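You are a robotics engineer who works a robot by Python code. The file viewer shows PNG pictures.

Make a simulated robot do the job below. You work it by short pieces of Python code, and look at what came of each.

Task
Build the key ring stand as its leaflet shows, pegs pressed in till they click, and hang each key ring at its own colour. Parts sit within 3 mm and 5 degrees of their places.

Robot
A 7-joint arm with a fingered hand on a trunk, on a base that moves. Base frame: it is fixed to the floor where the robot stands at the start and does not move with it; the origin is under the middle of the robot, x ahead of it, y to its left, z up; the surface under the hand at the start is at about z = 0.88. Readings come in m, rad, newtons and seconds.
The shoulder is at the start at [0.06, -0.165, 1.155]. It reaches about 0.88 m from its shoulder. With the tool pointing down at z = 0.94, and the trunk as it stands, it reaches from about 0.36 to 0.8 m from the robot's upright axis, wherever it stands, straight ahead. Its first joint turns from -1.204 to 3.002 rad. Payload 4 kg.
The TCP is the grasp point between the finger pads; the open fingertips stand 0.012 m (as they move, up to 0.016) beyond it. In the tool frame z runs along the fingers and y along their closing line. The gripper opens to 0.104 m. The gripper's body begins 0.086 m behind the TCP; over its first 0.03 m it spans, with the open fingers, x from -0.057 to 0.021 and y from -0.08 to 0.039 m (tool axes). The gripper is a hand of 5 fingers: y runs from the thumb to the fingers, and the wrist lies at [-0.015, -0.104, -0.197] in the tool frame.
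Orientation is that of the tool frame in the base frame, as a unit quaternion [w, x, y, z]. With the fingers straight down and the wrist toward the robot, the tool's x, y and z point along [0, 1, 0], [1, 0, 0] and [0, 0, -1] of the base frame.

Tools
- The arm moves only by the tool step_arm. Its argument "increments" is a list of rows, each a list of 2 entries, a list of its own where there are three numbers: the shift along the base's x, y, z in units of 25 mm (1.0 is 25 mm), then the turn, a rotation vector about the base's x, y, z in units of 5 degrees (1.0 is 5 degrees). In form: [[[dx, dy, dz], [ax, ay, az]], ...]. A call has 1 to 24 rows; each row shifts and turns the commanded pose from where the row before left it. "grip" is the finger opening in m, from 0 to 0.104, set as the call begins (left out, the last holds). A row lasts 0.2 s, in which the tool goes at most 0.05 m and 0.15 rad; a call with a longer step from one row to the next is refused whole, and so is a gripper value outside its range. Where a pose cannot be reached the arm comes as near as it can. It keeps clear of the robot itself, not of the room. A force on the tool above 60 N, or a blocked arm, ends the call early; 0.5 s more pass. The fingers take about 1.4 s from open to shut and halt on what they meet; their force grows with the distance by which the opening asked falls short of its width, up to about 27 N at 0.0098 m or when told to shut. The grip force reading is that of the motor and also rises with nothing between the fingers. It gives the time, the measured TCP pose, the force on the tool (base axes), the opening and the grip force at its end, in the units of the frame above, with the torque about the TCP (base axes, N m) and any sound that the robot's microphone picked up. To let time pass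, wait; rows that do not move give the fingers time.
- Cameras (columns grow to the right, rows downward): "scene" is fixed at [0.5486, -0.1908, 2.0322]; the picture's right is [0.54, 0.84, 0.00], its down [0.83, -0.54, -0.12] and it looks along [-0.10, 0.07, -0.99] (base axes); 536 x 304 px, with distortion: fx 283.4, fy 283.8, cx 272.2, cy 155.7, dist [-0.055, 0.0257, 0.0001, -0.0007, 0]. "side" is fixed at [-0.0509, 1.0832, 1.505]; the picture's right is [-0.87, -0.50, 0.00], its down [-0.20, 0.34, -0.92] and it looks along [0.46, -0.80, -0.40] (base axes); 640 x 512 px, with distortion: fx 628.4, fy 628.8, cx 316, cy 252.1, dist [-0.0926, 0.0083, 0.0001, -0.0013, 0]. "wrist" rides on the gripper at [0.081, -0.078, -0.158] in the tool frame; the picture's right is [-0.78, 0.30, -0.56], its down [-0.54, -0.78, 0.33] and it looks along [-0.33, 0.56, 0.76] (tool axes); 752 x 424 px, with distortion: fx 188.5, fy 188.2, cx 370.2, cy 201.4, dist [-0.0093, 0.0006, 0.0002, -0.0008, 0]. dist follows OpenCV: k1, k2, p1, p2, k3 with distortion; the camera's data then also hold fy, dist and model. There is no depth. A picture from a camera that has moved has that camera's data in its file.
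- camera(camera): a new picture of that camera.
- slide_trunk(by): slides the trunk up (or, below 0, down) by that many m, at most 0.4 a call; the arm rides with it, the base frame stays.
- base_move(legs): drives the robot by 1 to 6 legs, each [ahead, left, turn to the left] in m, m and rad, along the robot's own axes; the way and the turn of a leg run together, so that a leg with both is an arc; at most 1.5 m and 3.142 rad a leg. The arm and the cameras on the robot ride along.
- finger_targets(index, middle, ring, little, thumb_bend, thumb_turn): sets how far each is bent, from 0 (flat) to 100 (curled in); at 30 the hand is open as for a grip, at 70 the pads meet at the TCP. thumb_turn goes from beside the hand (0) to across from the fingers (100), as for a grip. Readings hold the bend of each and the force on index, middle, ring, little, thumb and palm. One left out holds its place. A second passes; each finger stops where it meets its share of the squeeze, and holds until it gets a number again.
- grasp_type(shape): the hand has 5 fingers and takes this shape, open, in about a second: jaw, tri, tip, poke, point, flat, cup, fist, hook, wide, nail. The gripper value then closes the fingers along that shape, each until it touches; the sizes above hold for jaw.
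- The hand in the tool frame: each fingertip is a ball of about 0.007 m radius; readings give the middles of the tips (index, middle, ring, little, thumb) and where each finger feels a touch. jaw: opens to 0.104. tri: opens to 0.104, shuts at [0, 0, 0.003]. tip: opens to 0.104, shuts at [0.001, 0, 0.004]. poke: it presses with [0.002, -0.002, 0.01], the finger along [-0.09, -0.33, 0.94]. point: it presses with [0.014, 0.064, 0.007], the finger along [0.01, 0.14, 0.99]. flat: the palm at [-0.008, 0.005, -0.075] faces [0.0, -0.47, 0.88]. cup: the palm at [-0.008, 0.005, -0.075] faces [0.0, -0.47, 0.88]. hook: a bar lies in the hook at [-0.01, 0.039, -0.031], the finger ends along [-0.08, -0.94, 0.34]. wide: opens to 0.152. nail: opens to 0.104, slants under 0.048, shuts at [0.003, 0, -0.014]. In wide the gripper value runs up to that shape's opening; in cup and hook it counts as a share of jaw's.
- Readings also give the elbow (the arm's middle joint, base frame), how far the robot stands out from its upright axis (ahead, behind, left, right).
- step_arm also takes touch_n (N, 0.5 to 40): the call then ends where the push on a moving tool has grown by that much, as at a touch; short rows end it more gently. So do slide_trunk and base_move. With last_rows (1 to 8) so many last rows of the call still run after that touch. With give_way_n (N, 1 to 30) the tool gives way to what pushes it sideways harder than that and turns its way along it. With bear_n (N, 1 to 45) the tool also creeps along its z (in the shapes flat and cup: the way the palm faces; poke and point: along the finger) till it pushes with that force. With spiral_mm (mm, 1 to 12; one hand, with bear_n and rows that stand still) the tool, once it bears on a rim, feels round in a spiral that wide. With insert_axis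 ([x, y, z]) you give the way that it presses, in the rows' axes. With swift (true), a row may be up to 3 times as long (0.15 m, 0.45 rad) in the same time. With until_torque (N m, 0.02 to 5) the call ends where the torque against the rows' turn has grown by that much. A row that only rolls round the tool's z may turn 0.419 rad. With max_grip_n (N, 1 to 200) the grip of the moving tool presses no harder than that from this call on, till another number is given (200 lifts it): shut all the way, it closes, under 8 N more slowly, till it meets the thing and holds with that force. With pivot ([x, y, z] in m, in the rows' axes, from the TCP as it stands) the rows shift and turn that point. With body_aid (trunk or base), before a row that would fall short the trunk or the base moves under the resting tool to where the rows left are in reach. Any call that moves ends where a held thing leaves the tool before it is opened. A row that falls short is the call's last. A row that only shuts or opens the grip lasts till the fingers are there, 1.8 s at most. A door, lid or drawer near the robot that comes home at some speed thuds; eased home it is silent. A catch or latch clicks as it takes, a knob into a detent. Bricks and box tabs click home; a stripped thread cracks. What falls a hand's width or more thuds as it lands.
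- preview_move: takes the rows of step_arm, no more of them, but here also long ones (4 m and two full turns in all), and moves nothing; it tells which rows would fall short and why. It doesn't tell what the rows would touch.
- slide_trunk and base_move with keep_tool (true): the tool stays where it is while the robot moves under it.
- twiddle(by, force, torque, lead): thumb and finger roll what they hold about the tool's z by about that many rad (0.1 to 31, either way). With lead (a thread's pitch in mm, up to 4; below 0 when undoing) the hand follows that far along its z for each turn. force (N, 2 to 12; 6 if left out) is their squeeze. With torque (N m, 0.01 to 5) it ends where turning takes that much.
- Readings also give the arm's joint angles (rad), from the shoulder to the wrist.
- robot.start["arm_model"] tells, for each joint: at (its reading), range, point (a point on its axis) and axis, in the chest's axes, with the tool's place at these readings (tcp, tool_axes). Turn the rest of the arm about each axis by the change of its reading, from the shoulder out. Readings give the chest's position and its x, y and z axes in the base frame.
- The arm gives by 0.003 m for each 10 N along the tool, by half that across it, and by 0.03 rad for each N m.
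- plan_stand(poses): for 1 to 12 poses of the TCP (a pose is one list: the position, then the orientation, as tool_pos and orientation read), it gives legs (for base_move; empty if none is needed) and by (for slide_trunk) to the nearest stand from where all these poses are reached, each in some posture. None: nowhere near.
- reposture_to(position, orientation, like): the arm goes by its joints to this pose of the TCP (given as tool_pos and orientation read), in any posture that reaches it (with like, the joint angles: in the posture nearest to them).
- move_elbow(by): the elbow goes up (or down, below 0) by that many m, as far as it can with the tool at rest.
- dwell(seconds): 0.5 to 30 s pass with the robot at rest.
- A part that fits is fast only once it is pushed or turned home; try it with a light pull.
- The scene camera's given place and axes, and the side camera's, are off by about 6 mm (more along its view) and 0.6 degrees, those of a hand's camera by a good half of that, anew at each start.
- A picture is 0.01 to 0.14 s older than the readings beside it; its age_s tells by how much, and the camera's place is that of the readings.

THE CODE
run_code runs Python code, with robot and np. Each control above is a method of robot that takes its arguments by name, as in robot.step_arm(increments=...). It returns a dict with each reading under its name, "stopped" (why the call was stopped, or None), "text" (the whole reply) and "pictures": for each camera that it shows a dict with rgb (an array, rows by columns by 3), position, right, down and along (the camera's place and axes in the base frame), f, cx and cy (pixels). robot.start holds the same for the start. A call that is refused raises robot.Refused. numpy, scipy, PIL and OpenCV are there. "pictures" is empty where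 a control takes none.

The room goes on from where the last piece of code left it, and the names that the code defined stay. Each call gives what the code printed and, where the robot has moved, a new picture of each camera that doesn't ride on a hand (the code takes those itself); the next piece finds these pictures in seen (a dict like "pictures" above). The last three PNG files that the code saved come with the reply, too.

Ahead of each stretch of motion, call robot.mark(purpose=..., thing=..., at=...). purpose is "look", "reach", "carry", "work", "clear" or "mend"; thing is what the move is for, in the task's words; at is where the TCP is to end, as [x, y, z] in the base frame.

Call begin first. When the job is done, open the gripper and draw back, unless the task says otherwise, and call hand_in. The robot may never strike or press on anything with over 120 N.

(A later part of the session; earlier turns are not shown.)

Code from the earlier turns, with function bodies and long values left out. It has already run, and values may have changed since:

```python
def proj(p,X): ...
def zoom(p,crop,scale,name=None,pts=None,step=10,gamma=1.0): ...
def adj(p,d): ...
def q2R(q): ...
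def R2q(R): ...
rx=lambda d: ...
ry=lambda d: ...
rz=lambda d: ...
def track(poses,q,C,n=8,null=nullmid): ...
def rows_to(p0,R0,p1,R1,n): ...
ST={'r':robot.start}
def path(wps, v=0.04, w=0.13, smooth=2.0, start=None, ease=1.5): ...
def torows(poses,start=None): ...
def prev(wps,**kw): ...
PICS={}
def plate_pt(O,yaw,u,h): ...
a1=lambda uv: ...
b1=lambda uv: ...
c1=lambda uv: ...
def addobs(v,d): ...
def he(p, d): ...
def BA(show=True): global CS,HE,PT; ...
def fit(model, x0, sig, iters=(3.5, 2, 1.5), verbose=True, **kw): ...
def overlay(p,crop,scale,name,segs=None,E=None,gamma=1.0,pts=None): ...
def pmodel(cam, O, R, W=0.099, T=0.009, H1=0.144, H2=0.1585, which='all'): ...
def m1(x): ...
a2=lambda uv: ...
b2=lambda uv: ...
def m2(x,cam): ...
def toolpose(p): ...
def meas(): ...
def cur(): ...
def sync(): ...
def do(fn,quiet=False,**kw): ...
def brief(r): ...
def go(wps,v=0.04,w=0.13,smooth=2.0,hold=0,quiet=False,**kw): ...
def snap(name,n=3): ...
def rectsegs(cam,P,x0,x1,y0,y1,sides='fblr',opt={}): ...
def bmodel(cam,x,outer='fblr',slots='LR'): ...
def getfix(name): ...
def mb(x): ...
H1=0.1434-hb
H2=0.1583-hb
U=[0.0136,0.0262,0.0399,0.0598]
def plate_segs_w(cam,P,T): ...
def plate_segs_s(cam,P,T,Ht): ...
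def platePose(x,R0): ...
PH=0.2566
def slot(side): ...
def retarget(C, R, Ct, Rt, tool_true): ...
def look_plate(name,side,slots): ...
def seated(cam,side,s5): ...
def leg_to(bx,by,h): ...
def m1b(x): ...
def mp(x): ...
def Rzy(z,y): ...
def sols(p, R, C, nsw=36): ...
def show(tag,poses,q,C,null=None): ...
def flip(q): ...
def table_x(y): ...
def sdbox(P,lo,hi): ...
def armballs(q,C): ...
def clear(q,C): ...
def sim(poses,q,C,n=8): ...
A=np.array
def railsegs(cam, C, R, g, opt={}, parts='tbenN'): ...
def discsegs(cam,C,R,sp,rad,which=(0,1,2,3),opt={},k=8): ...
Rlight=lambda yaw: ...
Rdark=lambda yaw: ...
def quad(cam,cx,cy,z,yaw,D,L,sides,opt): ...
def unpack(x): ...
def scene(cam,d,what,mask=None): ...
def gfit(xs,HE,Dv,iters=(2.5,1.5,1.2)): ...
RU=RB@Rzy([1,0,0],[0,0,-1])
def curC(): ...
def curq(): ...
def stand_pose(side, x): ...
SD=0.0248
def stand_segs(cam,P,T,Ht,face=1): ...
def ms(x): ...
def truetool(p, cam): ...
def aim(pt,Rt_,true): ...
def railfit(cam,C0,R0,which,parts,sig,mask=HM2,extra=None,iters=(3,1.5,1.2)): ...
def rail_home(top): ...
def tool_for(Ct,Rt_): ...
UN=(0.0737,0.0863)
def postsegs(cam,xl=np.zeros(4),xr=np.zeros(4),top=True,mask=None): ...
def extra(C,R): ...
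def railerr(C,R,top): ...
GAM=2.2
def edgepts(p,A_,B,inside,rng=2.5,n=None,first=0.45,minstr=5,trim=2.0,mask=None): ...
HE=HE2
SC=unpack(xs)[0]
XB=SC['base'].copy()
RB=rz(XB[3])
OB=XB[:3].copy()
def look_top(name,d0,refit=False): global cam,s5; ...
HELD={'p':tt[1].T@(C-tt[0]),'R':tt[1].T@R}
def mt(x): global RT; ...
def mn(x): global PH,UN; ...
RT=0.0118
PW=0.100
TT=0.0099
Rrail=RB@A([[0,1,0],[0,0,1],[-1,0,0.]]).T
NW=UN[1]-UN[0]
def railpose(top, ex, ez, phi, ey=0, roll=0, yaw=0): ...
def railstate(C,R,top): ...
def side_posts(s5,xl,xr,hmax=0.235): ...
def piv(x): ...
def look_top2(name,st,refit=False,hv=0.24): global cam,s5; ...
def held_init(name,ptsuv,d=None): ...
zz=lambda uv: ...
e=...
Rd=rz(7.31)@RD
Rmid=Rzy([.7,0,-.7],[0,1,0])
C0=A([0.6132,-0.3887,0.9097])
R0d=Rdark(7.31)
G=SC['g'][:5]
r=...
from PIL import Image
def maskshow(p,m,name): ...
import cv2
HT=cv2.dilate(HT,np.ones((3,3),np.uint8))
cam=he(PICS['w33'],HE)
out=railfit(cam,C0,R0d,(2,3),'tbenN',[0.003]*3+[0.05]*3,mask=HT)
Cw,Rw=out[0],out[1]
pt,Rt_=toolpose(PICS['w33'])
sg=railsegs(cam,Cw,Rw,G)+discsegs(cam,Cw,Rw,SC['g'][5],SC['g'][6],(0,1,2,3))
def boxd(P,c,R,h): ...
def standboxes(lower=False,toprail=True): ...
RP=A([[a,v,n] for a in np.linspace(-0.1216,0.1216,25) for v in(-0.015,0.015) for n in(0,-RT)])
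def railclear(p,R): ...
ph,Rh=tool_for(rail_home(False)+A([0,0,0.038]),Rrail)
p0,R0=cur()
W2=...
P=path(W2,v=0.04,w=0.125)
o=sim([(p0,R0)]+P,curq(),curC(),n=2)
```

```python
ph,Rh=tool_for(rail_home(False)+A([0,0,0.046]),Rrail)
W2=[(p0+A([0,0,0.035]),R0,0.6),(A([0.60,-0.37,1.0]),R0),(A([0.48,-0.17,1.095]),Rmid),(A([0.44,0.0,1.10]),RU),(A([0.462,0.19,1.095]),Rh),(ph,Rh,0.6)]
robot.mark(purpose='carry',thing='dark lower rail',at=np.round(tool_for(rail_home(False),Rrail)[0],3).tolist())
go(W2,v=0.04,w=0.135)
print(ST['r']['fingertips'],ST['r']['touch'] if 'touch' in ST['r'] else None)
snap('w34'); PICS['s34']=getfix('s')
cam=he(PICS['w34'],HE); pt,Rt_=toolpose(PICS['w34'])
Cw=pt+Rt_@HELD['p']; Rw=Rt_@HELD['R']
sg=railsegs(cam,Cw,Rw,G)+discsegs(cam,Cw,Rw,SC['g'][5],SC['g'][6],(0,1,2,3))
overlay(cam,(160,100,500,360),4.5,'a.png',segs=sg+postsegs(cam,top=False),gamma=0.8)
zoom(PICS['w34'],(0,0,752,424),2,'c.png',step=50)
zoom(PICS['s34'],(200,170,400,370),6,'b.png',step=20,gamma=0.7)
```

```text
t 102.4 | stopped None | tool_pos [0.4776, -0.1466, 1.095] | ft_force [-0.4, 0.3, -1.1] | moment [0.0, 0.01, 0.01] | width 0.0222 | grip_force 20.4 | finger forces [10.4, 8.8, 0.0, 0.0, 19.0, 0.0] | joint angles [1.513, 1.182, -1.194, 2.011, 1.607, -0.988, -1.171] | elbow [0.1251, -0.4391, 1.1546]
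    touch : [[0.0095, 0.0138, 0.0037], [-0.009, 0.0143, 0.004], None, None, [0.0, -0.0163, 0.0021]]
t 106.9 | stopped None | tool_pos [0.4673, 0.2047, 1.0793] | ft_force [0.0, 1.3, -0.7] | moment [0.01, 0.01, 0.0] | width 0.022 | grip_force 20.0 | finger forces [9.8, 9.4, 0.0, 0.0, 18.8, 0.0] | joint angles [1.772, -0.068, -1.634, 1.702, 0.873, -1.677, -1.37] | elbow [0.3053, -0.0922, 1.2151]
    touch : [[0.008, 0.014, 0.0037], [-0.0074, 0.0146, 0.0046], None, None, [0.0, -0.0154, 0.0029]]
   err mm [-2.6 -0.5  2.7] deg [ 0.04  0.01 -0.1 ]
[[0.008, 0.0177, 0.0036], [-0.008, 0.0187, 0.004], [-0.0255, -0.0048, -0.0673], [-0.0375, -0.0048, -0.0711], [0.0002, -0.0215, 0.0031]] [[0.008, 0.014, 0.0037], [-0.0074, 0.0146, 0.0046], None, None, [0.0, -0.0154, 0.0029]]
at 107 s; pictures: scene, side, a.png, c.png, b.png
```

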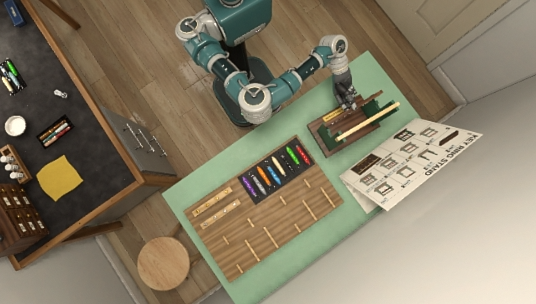

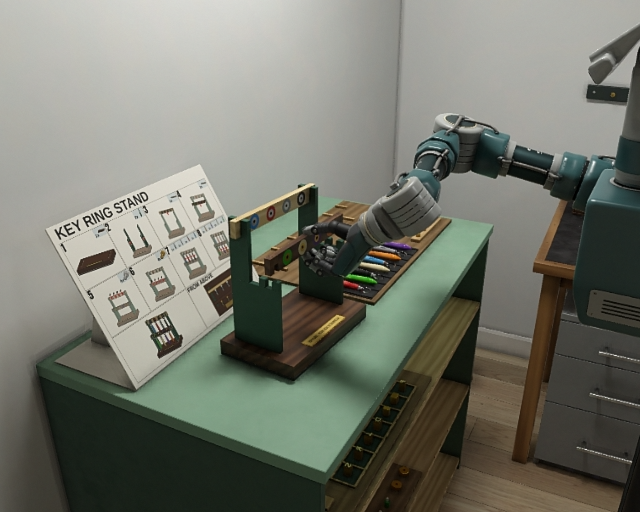

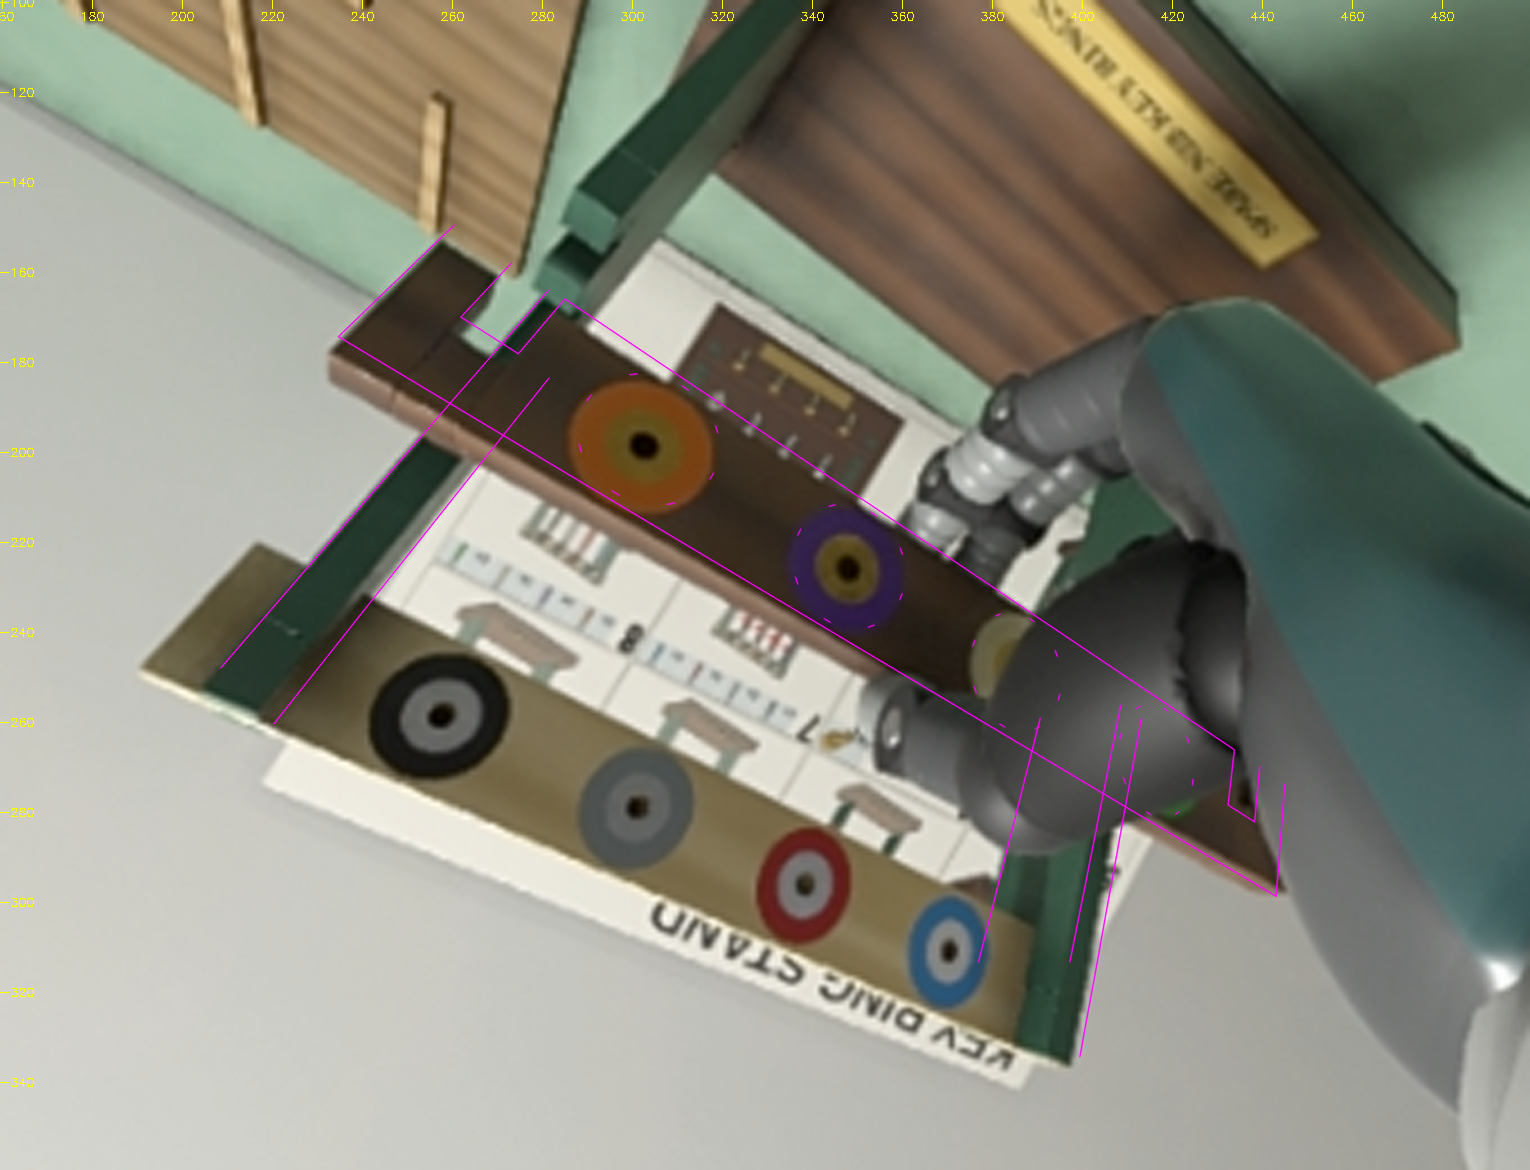

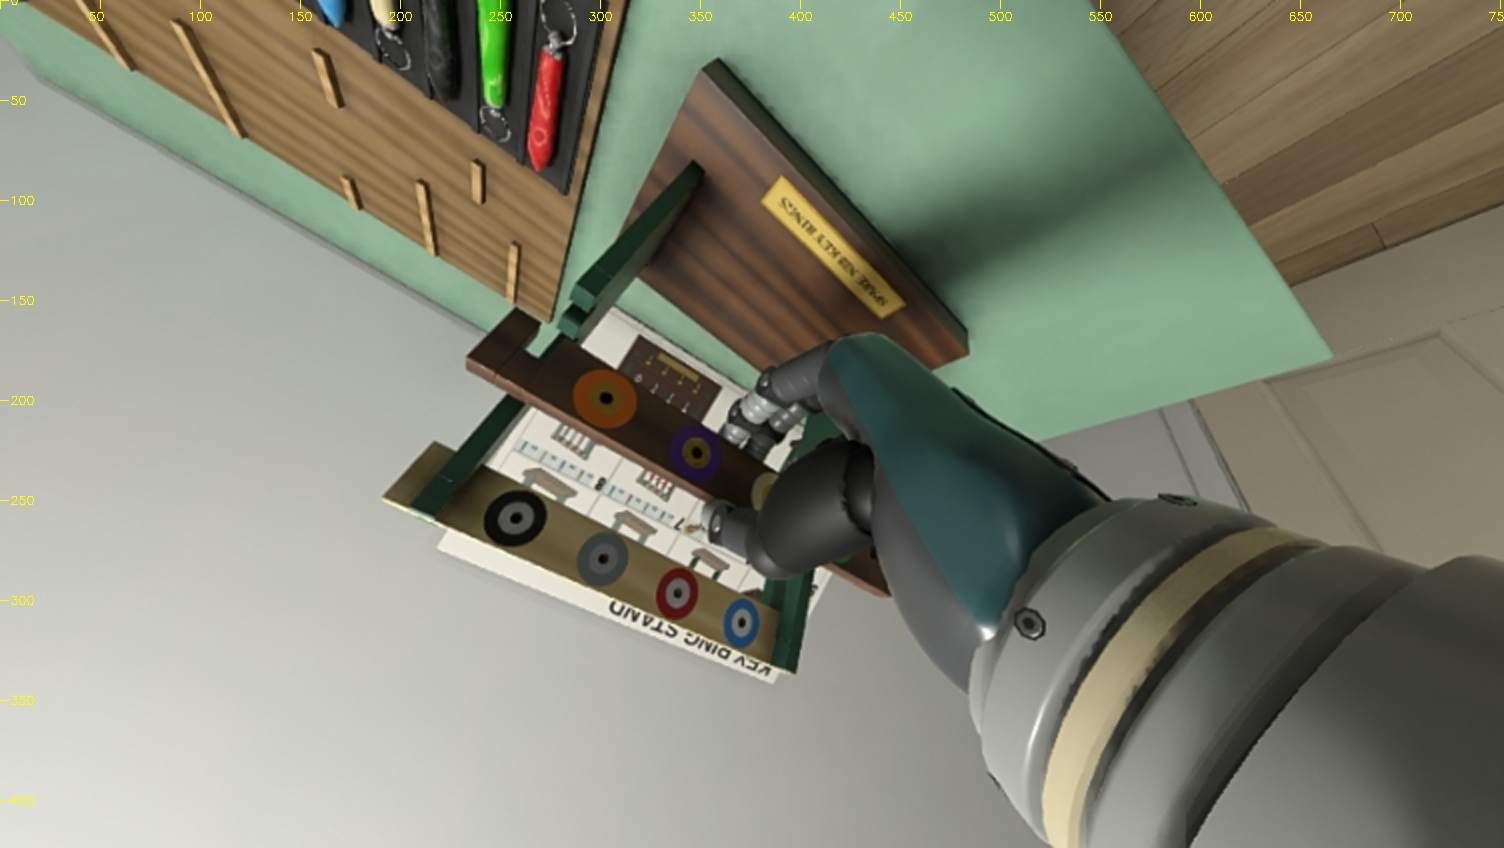

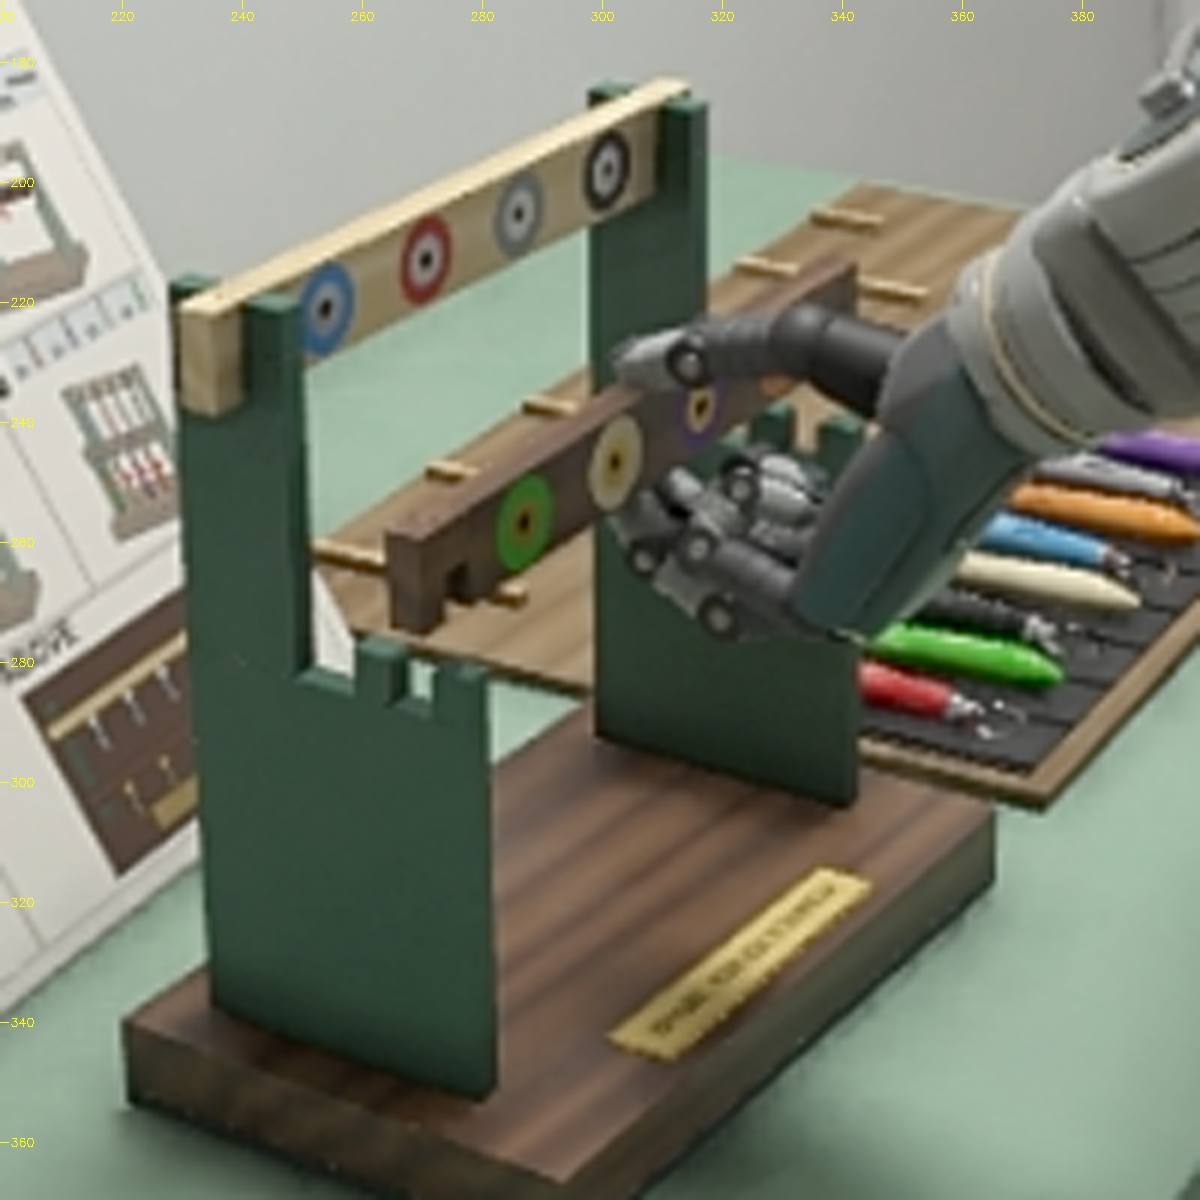

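```python
from scipy.spatial.transform import Rotation as Rot
def rv(v): return Rot.from_rotvec(v).as_matrix()
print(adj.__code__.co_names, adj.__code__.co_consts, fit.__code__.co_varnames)
def sideframe(sy,x=np.zeros(4)):
    O=OB+RB@A([XB[6]-0.05+x[0],sy*XB[9]+x[1],-SD]); return O,RB@rv([x[2],x[3],0])
PROF=[(0,SD),(0,H2),(U[0],H2),(U[0],H1),(U[1],H1),(U[1],H2),(U[2],H2),(U[2],H1),(U[3],H1),(U[3],PH),(UN[0],PH),None,(UN[1],PH),(0.1,PH),(0.1,SD),(0,SD)]
def side_edges():
    E=[]
    for t in (TT/2,-TT/2):
        for a,b in zip(PROF[:-1],PROF[1:]):
            if a is None or b is None: continue
            d=A(b)-A(a); n=A([d[1],-d[0]])/np.linalg.norm(d); m=(A(a)+A(b))/2+n*0.004
            E.append((A([a[0],t,a[1]]),A([b[0],t,b[1]]),A([m[0],t*0.3,m[1]])))
    for (u,h,du) in [(0,H2,1),(U[0],H2,-1),(U[1],H2,1),(U[2],H2,-1),(U[3],PH,1),(0,SD+0.0,1)]:
        E.append((A([u,-TT/2,h]),A([u,TT/2,h]),A([u+du*0.003,0,h-0.003 if h>0.1 else h+0.003])))
    return E
def side_boxes():
    return [((u0,-TT/2,h0),(u1,TT/2,h1)) for u0,u1,h0,h1 in [(0,0.1,0,H1),(0,U[0],0,H2),(U[1],U[2],0,H2),(U[3],0.1,0,PH-0.03),(U[3],UN[0],0,PH),(UN[1],0.1,0,PH)]]
Lr,Hr,syr,nwr,ndr=G
RPROF=[(-Lr/2,Hr/2),(Lr/2,Hr/2),(Lr/2,-Hr/2),(syr+nwr/2,-Hr/2),(syr+nwr/2,-Hr/2+ndr),(syr-nwr/2,-Hr/2+ndr),(syr-nwr/2,-Hr/2),(-syr+nwr/2,-Hr/2),(-syr+nwr/2,-Hr/2+ndr),(-syr-nwr/2,-Hr/2+ndr),(-syr-nwr/2,-Hr/2),(-Lr/2,-Hr/2),(-Lr/2,Hr/2)]
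def rail_edges():
    E=[]
    for n_ in (0,-RT):
        for a,b in zip(RPROF[:-1],RPROF[1:]):
            d=A(b)-A(a); n=A([d[1],-d[0]])/np.linalg.norm(d); m=(A(a)+A(b))/2+n*0.004
            E.append((A([*a,n_]),A([*b,n_]),A([*m,-RT/2+(n_+RT/2)*0.3])))
    for a in (-Lr/2,Lr/2):
        for v in (-Hr/2,Hr/2): E.append((A([a,v,0]),A([a,v,-RT]),A([a*0.97,v*0.7,-RT/2])))
    return E
def rail_boxes():
    return [((-Lr/2,-Hr/2+ndr,-RT),(Lr/2,Hr/2,0)),((-syr+nwr/2,-Hr/2,-RT),(syr-nwr/2,Hr/2,0)),((syr+nwr/2,-Hr/2,-RT),(Lr/2,Hr/2,0)),((-Lr/2,-Hr/2,-RT),(-syr-nwr/2,Hr/2,0))]
def base_edges():
    a,b=XB[4]/2,XB[5]/2
    c=[(-a,-b),(-a,b),(a,b),(a,-b),(-a,-b)]
    return [(A([*p,0]),A([*q,0]),A([0,0,0.])) for p,q in zip(c[:-1],c[1:])]
def base_boxes(): return [((-XB[4]/2,-XB[5]/2,-0.03),(XB[4]/2,XB[5]/2,0))]
def hits(o,P,lo,hi):
    d=P-o; d=np.where(np.abs(d)<1e-9,1e-9,d)
    t0=(lo-o)/d; t1=(hi-o)/d
    tn=np.minimum(t0,t1).max(-1); tf=np.maximum(t0,t1).min(-1)
    return (tn<tf)&(tn<1-0.0003/np.linalg.norm(d,axis=-1))&(tf>0)
PARTS={'L':(side_edges(),side_boxes()),'R':(side_edges(),side_boxes()),'top':(rail_edges(),rail_boxes()),'low':(rail_edges(),rail_boxes()),'base':(base_edges(),base_boxes())}
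def vis_edges(cam,poses,use,mask=None,minpx=6,mar=0.0012):
    o=A(cam['position']); out=[]
    for k in use:
        O,R=poses[k]
        for a,b,ins in PARTS[k][0]:
            s=np.linspace(0,1,41); Pw=O+(a+(b-a)*s[:,None])@R.T
            bad=np.zeros(41,bool)
            for k2,(O2,R2) in poses.items():
                for lo,hi in PARTS[k2][1]:
                    lo,hi=A(lo),A(hi); m=-0.0001
                    bad|=hits((o-O2)@R2,(Pw-O2)@R2,lo-m,hi+m)
                    if k2!=k and not(k2=='base' and k in 'LR'):
                        Ps=Pw+(o-Pw)/np.linalg.norm(o-Pw,axis=1)[:,None]*0.004
                        bad|=hits((o-O2)@R2,(Ps-O2)@R2,lo-mar,hi+mar)
            uv=proj(cam,Pw); h,w_=cam['rgb'].shape[:2]
            inn=(uv[:,0]>3)&(uv[:,0]<w_-4)&(uv[:,1]>3)&(uv[:,1]<h-4)&((Pw-o)@A(cam['along'])>0.02)
            bad|=~inn
            if mask is not None:
                ii=np.clip(np.round(uv).astype(int),0,[w_-1,h-1]); bad|=mask[ii[:,1],ii[:,0]]>0
            i=0
            while i<41:
                if bad[i]: i+=1; continue
                j=i
                while j+1<41 and not bad[j+1]: j+=1
                if np.linalg.norm(uv[j]-uv[i])>=minpx: out.append((k,a+(b-a)*s[i],a+(b-a)*s[j],ins))
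                i=j+1
    return out
def place(cam,E,poses,opt={}):
    return [(cam,poses[k][0]+poses[k][1]@a,poses[k][0]+poses[k][1]@b,poses[k][0]+poses[k][1]@i,opt) for k,a,b,i in E]
HT=np.zeros((424,752),np.uint8)
cv2.fillPoly(HT,[np.array([(358,215),(366,198),(380,182),(392,172),(415,164),(440,164),(480,190),(560,246),(600,244),(752,272),(752,424),(515,424),(488,385),(484,350),(457,318),(445,296),(437,272),(424,273),(404,286),(390,291),(378,288),(370,277),(354,272),(349,262),(350,250),(360,247),(376,252),(380,244),(390,234),(382,231),(370,226)],np.int32)],1)
HT=cv2.dilate(HT,np.ones((3,3),np.uint8))
MS=np.zeros((512,640),np.uint8)
cv2.fillPoly(MS,[np.array([(300,227),(312,221),(333,218),(350,223),(360,200),(400,170),(440,200),(400,240),(372,240),(346,279),(316,279),(303,266),(299,254),(308,246),(325,240),(345,243),(335,232),(316,236),(303,238)],np.int32)],1)
poses={'L':sideframe(1),'R':sideframe(-1),'top':(rail_home(True),Rrail),'low':(Cw,Rw),'base':(OB,RB)}
s=PICS['s34']
Ew=vis_edges(cam,poses,list(poses),HT); Es=vis_edges(s,poses,list(poses),MS)
overlay(cam,(170,20,500,350),4,'a.png',segs=place(cam,Ew,poses),gamma=0.8)
overlay(s,(210,175,380,385),6,'b.png',segs=place(s,Es,poses),gamma=0.7)
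```

```text
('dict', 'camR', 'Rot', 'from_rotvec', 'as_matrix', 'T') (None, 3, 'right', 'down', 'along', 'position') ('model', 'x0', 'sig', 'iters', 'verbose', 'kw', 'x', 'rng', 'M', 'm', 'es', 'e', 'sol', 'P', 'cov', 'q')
at 107 s; pictures: a.png, b.png
```

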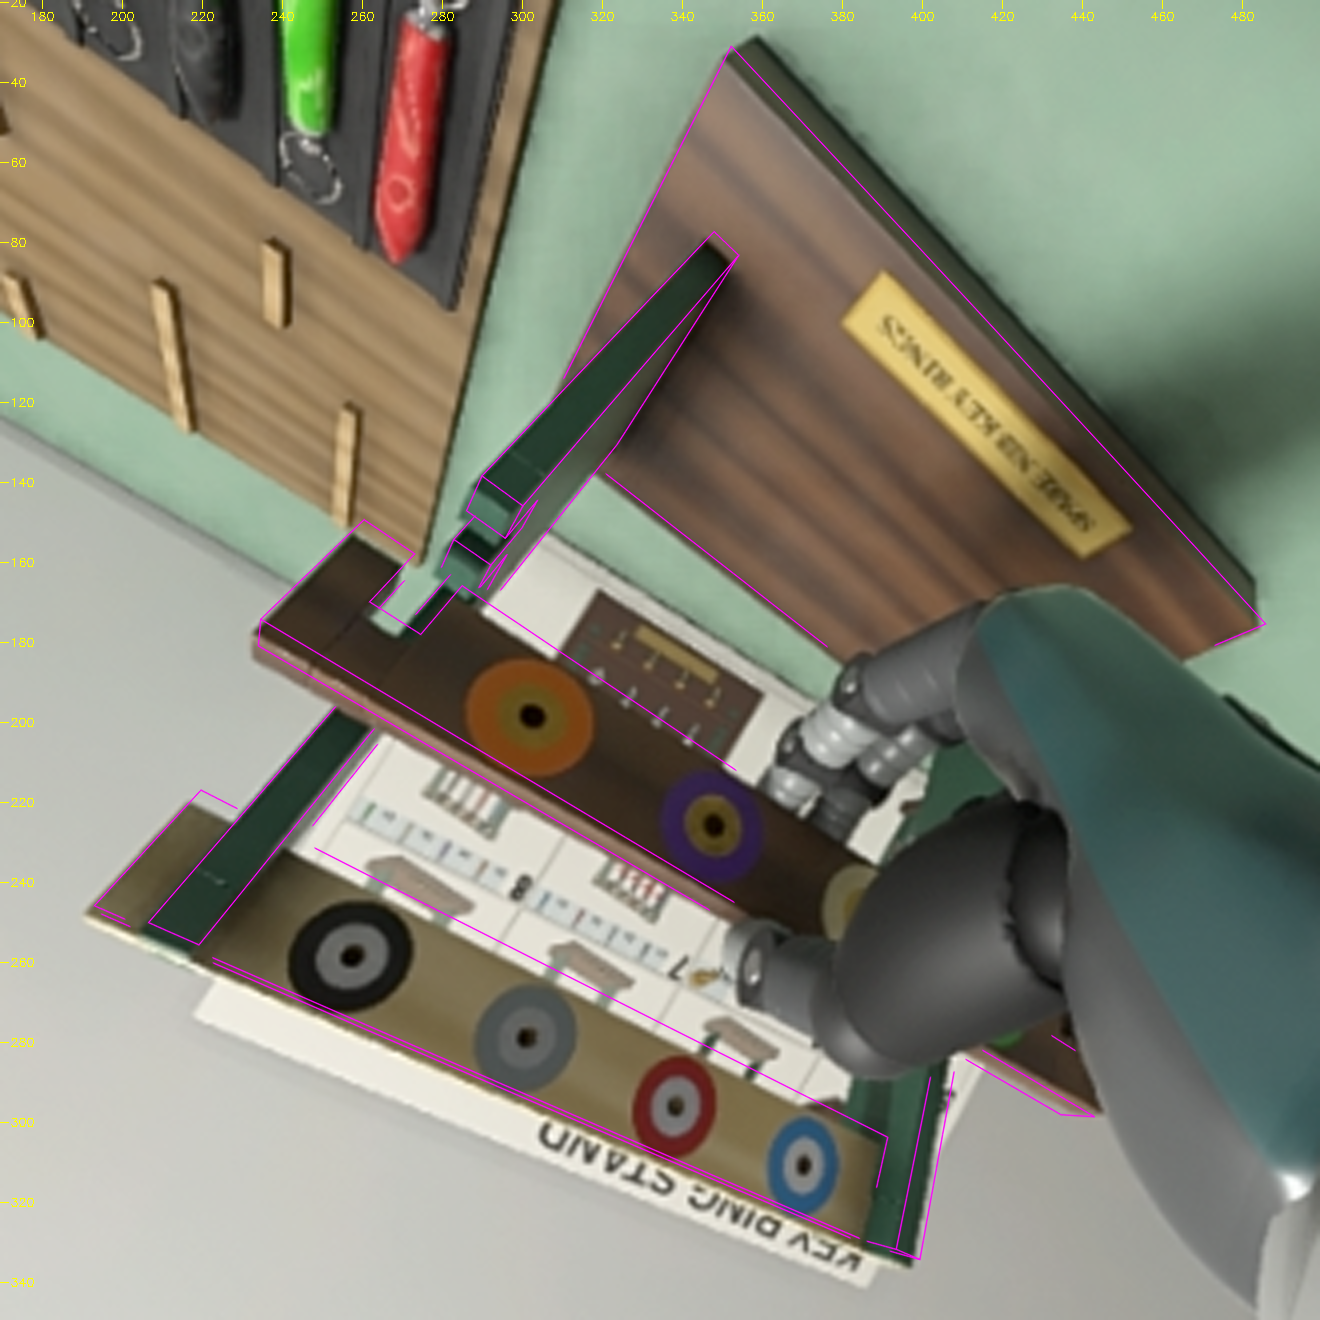

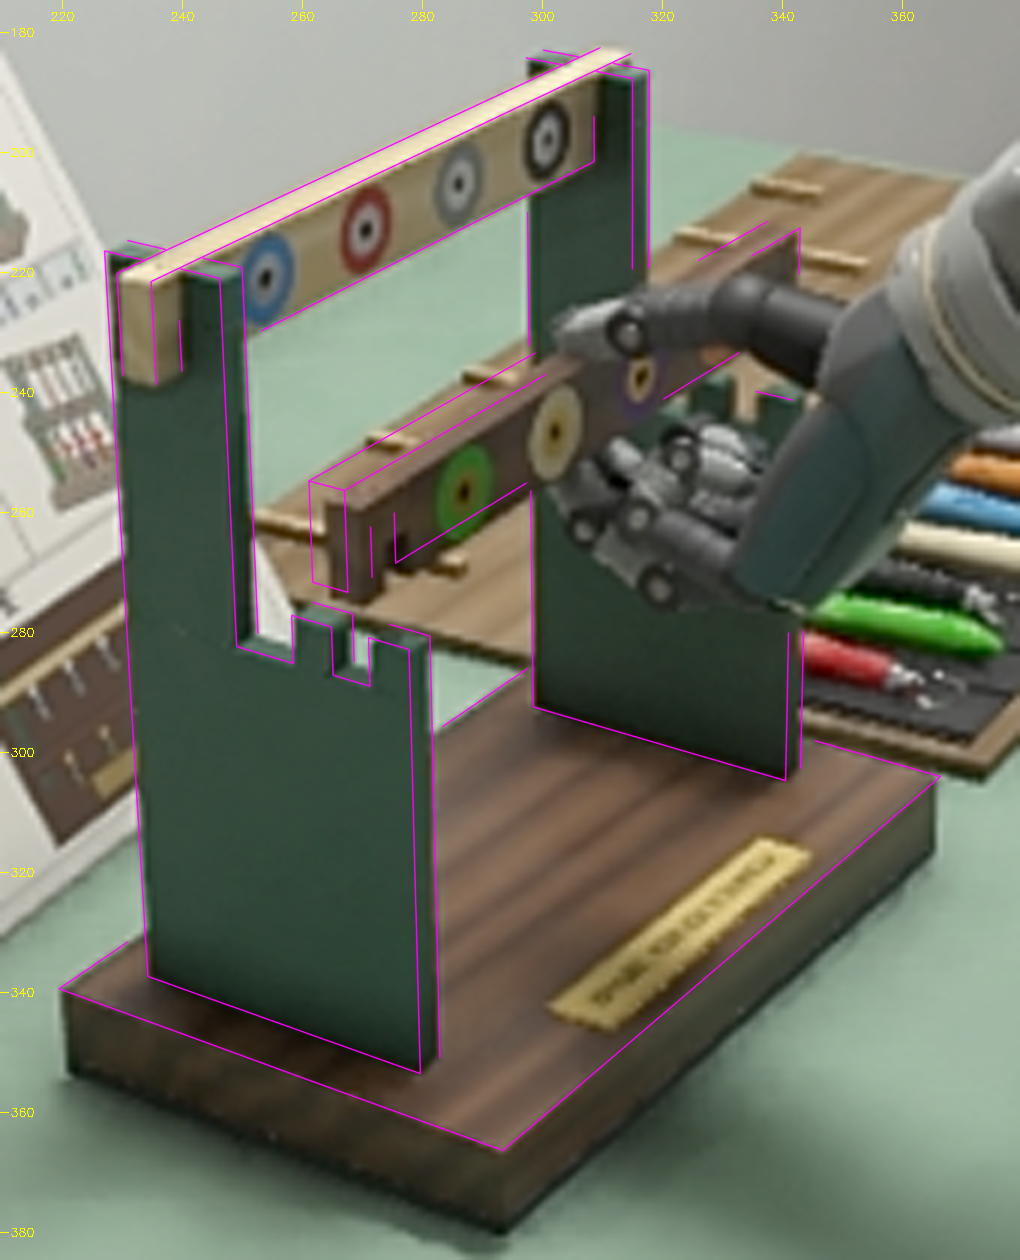

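```python
sg=place(s,Es,poses)
e=edgepts(*sg[0][:4]); print(type(e), np.shape(e) if not isinstance(e,tuple) else [np.shape(x) for x in e]); print(e[:3]); print(GAM if np.ndim(GAM)==0 else np.shape(GAM))
from scipy.optimize import least_squares
from scipy import ndimage as ndi
def holectr(p,uv0,r=3.0,search=4):
    g=(p['rgb'].astype(float)/255).clip(0,1)**2.2; g=g.mean(2)
    u,v=uv0
    gs=ndi.gaussian_filter(g,r*0.35)-ndi.gaussian_filter(g,r*0.9)
    u0,v0=int(round(u)),int(round(v)); win=gs[v0-search:v0+search+1,u0-search:u0+search+1]
    j,i=np.unravel_index(win.argmin(),win.shape); u,v=u0-search+i,v0-search+j
    for _ in range(6):
        xs=np.arange(-r,r+0.01,0.25); X,Y=np.meshgrid(xs,xs); rr=np.hypot(X,Y)
        I=ndi.map_coordinates(g,[v+Y,u+X],order=1)
        ring=(rr>0.8*r)&(rr<=r); co=np.linalg.lstsq(np.c_[np.ones(ring.sum()),X[ring],Y[ring]],I[ring],rcond=None)[0]
        bg=np.maximum(co[0]+co[1]*X+co[2]*Y,1e-4)
        wgt=np.clip(1-I/bg-0.15,0,None)*(rr<=r)
        u+=(wgt*X).sum()/wgt.sum(); v+=(wgt*Y).sum()/wgt.sum()
    return A([u,v])
HA=A([-0.072,-0.024,0.024,0.072])
print(Rrail[:,0])
hw_top={3:(257.5,258.5),2:(301,279),1:(338.5,296),0:(370.3,311)}
hw_low={3:(302.5,198.5),2:(348,225.7)}
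hs_top={0:(253.7,220.8),1:(270.5,213),2:(286,205.3),3:(300.7,197.8)}
hs_low={0:(287,256.7),1:(302,246.5),2:(316.5,237.6)}
for nm,p_,h,k,r in[('wt',cam,hw_top,'top',4),('wl',cam,hw_low,'low',4.5),('st',s,hs_top,'top',2.3),('sl',s,hs_low,'low',2.3)]:
    for i in h:
        h[i]=holectr(p_,h[i],r,1)
        print(nm,i,np.round(h[i],2),np.round(proj(p_,poses[k][0]+poses[k][1]@A([HA[i],0,0])),2),np.round(proj(p_,poses[k][0]+poses[k][1]@A([-HA[i],0,0])),2))
```

```text
Traceback (most recent call last):
  File "code76", line 2, in <module>
    e=edgepts(*sg[0][:4]); print(type(e), np.shape(e) if not isinstance(e,tuple) else [np.shape(x) for x in e]); print(e[:3]); print(GAM if np.ndim(GAM)==0 else np.shape(GAM))
                                          ~~~~~~~~^^^
ValueError: setting an array element with a sequence. The requested array has an inhomogeneous shape after 2 dimensions. The detected shape was (1, 3) + inhomogeneous part.
at 107 s; pictures: none, as the robot has not moved
```

```python
print(e); print(GAM if np.ndim(GAM)==0 else np.shape(GAM))
from scipy.optimize import least_squares
from scipy import ndimage as ndi
def holectr(p,uv0,r=3.0,search=4):
    g=(p['rgb'].astype(float)/255).clip(0,1)**2.2; g=g.mean(2)
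    u,v=uv0
    gs=ndi.gaussian_filter(g,r*0.35)-ndi.gaussian_filter(g,r*0.9)
    u0,v0=int(round(u)),int(round(v)); win=gs[v0-search:v0+search+1,u0-search:u0+search+1]
    j,i=np.unravel_index(win.argmin(),win.shape); u,v=u0-search+i,v0-search+j
    for _ in range(6):
        xs=np.arange(-r,r+0.01,0.25); X,Y=np.meshgrid(xs,xs); rr=np.hypot(X,Y)
        I=ndi.map_coordinates(g,[v+Y,u+X],order=1)
        ring=(rr>0.8*r)&(rr<=r); co=np.linalg.lstsq(np.c_[np.ones(ring.sum()),X[ring],Y[ring]],I[ring],rcond=None)[0]
        bg=np.maximum(co[0]+co[1]*X+co[2]*Y,1e-4)
        wgt=np.clip(1-I/bg-0.15,0,None)*(rr<=r)
        u+=(wgt*X).sum()/wgt.sum(); v+=(wgt*Y).sum()/wgt.sum()
    return A([u,v])
HA=A([-0.072,-0.024,0.024,0.072])
print(Rrail[:,0])
hw_top={3:(257.5,258.5),2:(301,279),1:(338.5,296),0:(370.3,311)}
hw_low={3:(302.5,198.5),2:(348,225.7)}
hs_top={0:(253.7,220.8),1:(270.5,213),2:(286,205.3),3:(300.7,197.8)}
hs_low={0:(287,256.7),1:(302,246.5),2:(316.5,237.6)}
for nm,p_,h,k,r in[('wt',cam,hw_top,'top',4),('wl',cam,hw_low,'low',4.5),('st',s,hs_top,'top',2.3),('sl',s,hs_low,'low',2.3)]:
    for i in h:
        h[i]=holectr(p_,h[i],r,1)
        print(nm,i,np.round(h[i],2),np.round(proj(p_,poses[k][0]+poses[k][1]@A([HA[i],0,0])),2),np.round(proj(p_,poses[k][0]+poses[k][1]@A([-HA[i],0,0])),2))
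```

```text
[(np.float64(0.028281908863264354), array([282.1946, 351.4822]), array([ 0.9996, -0.0271]))]
2.2
[0.0398 0.9992 0.    ]
wt 3 [257.65 258.6 ] [372.53 308.76] [260.57 256.14]
wt 2 [301.16 279.02] [340.86 293.95] [303.97 276.63]
wt 1 [338.41 296.19] [303.97 276.63] [340.86 293.95]
wt 0 [370.44 310.91] [260.57 256.14] [372.53 308.76]
wl 3 [302.65 198.64] [416.76 268.36] [304.36 196.85]
wl 2 [348.01 225.91] [385.64 248.58] [348.72 225.09]
st 0 [253.71 221.06] [300.55 197.86] [253.63 220.95]
st 1 [270.5  212.92] [285.94 205.05] [270.32 212.73]
st 2 [285.88 205.22] [270.32 212.73] [285.94 205.05]
st 3 [303.08 197.27] [253.63 220.95] [300.55 197.86]
sl 0 [286.76 256.68] [329.32 227.87] [284.81 254.34]
sl 1 [302.01 246.59] [315.47 236.11] [300.66 244.91]
sl 2 [316.49 237.35] [300.66 244.91] [315.47 236.11]
at 107 s; pictures: none, as the robot has not moved
```

```python
HA=A([0.072,0.024,-0.024,-0.072])
hs_top.pop(3)
def jfit(build,x0,sig,pts,edges,rngs=(2.5,1.5,1.2),wpt=0.15,wed=0.35,verbose=True):
    # build(x)->(cams,poses); pts: (camkey,part,local,uv); edges: {camkey:[(part,a,b,inside)]}
    x=A(x0,float); sig=A(sig,float); xp=x.copy(); M={}
    def res(x,split=False):
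        cams,poses=build(x); r=[]
        for ck,k,l,uv in pts: r.append((proj(cams[ck],poses[k][0]+poses[k][1]@l)-uv)/wpt)
        for (ck,k),(L,UV,N,W) in M.items(): r.append(((proj(cams[ck],poses[k][0]+L@poses[k][1].T)-UV)*N).sum(1)/wed*W)
        if split: return r
        return np.concatenate(r+[(x-xp)/sig])
    sol=least_squares(res,x,x_scale=sig); x=sol.x
    for rng in rngs:
        cams,poses=build(x); T={}
        for ck,E in edges.items():
            for (k,a,b,i),sg in zip(E,place(cams[ck],E,poses)):
                es=edgepts(*sg[:4],rng=rng,trim=1.5) or []
                for s_,uv,n in es: T.setdefault((ck,k),[]).append((a+(b-a)*s_,uv,n,min(1,np.sqrt(6/len(es)))))
        M.clear(); M.update({k:tuple(A(z) for z in zip(*v)) for k,v in T.items()})
        sol=least_squares(res,x,x_scale=sig,loss='soft_l1',f_scale=1.5); x=sol.x
    cov=np.linalg.inv(sol.jac.T@sol.jac); jfit.sd=np.sqrt(np.diag(cov)); jfit.cov=cov; jfit.M=M
    if verbose:
        r=res(x,True); n=len(pts)
        print('pt res',np.round(A(r[:n])*wpt,2).tolist())
        print({k:(len(e),round(float(np.median(np.abs(e/M[k][3]))*wed),2)) for k,e in zip(M,r[n:])})
    return x
def pert(P,d): return (P[0]+RB@d[:3], RB@rv(d[3:6])@RB.T@P[1])
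def look_low(wn,sn,hw_top,hw_low,hs_top,hs_low,low0,MS=None,x0=None,extra=[]):
    cam=he(PICS[wn],HE); s=PICS[sn]
    def build(x):
        return ({'w':adj(cam,x[:6]),'s':adj(s,x[6:12])},{'low':pert(low0,x[12:18]),'L':sideframe(1,x[18:22]),'R':sideframe(-1,x[22:26]),'top':pert((rail_home(True),Rrail),x[26:32]),'base':(OB,RB)})
    sig=[0.004]*3+[0.01]*3+[0.0008]*3+[0.001]*3+[0.005]*3+[0.05]*3+[0.0005,0.0004,0.004,0.001]*2+[0.0005,0.001,0.0003,0.001,0.01,0.002]
    pts=[('w','top',A([HA[i],0,0]),uv) for i,uv in hw_top.items()]+[('w','low',A([HA[i],0,0]),uv) for i,uv in hw_low.items()]+[('s','top',A([HA[i],0,0]),uv) for i,uv in hs_top.items()]+[('s','low',A([HA[i],0,0]),uv) for i,uv in hs_low.items()]+extra
    x=jfit(build,np.zeros(32),sig,pts,{},rngs=(),verbose=False)
    cams,poses=build(x)
    E={'w':vis_edges(cams['w'],poses,list(poses),HT),'s':vis_edges(cams['s'],poses,list(poses),MS)}
    x=jfit(build,np.zeros(32),sig,pts,E)
    cams,poses=build(x)
    for nm,a,b in[('wcam',0,6),('scam',6,12),('low',12,18),('L',18,22),('R',22,26),('top',26,32)]: print(nm,np.round(x[a:b]*1000,2),'+-',np.round(jfit.sd[a:b]*1000,2))
    return x,cams,poses,E
def lowstate(poses):
    C,R=poses['low']; out={}
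    for k,sa in(('L',1),('R',-1)):
        O,Rs=poses[k]; g=Rs.T@(C+R@A([sa*syr,-Hr/2,-RT/2])-O)
        out[k]=A([g[0]-(U[0]+U[1])/2,g[1],g[2]-H2])
        print(k,'notch mouth off gap centre: x %.2f y %.2f mm; bottom above teeth %.2f'%tuple(out[k]*1000))
    print('rail turn (deg, stand axes)',np.round(np.degrees(RB.T@Rot.from_matrix(R@Rrail.T).as_rotvec()),2))
    return out
x,cams,poses,E=look_low('w34','s34',hw_top,hw_low,hs_top,hs_low,(Cw,Rw),MS)
lowstate(poses)
overlay(cams['w'],(180,100,460,350),5,'a.png',segs=place(cams['w'],E['w'],poses),gamma=0.8)
overlay(cams['s'],(220,175,360,310),8,'b.png',segs=place(cams['s'],E['s'],poses),gamma=0.7)
```

```text
pt res [[0.0, -0.32], [0.12, -0.36], [0.02, -0.26], [-0.07, -0.18], [-0.05, 0.02], [0.01, 0.05], [0.0, 0.04], [-0.14, -0.03], [0.03, 0.01], [0.04, -0.07], [0.03, 0.05], [-0.21, -0.01]]
{('w', 'low'): (162, 0.12), ('w', 'L'): (36, 0.11), ('w', 'R'): (184, 0.1), ('w', 'top'): (144, 0.21), ('w', 'base'): (87, 0.09), ('s', 'low'): (60, 0.17), ('s', 'L'): (142, 0.18), ('s', 'R'): (69, 0.21), ('s', 'top'): (92, 0.18), ('s', 'base'): (68, 0.12)}
wcam [-2.25  1.56 -2.57 -1.54  0.53 -2.64] +- [0.28 0.32 0.26 0.72 1.23 1.08]
scam [-0.46  1.22  0.14 -0.47 -0.02 -0.26] +- [0.66 0.71 0.59 0.53 0.65 0.63]
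low [ -2.81   0.62  -1.86 -13.65  10.82  23.  ] +- [0.23 0.19 0.12 1.03 7.42 1.58]
L [-0.01 -0.44 -3.23 -1.1 ] +- [0.26 0.36 1.81 1.07]
R [-0.42  0.11 -0.31  0.52] +- [0.24 0.17 0.96 0.9 ]
top [ 0.02 -0.17 -0.21  0.33 37.24  1.12] +- [ 0.24  0.21  0.11  0.76 10.68  1.44]
L notch mouth off gap centre: x -7.58 y -0.00 mm; bottom above teeth 15.46
R notch mouth off gap centre: x -2.97 y -0.35 mm; bottom above teeth 18.17
rail turn (deg, stand axes) [-0.74  0.63  1.22]
at 107 s; pictures: a.png, b.png
```

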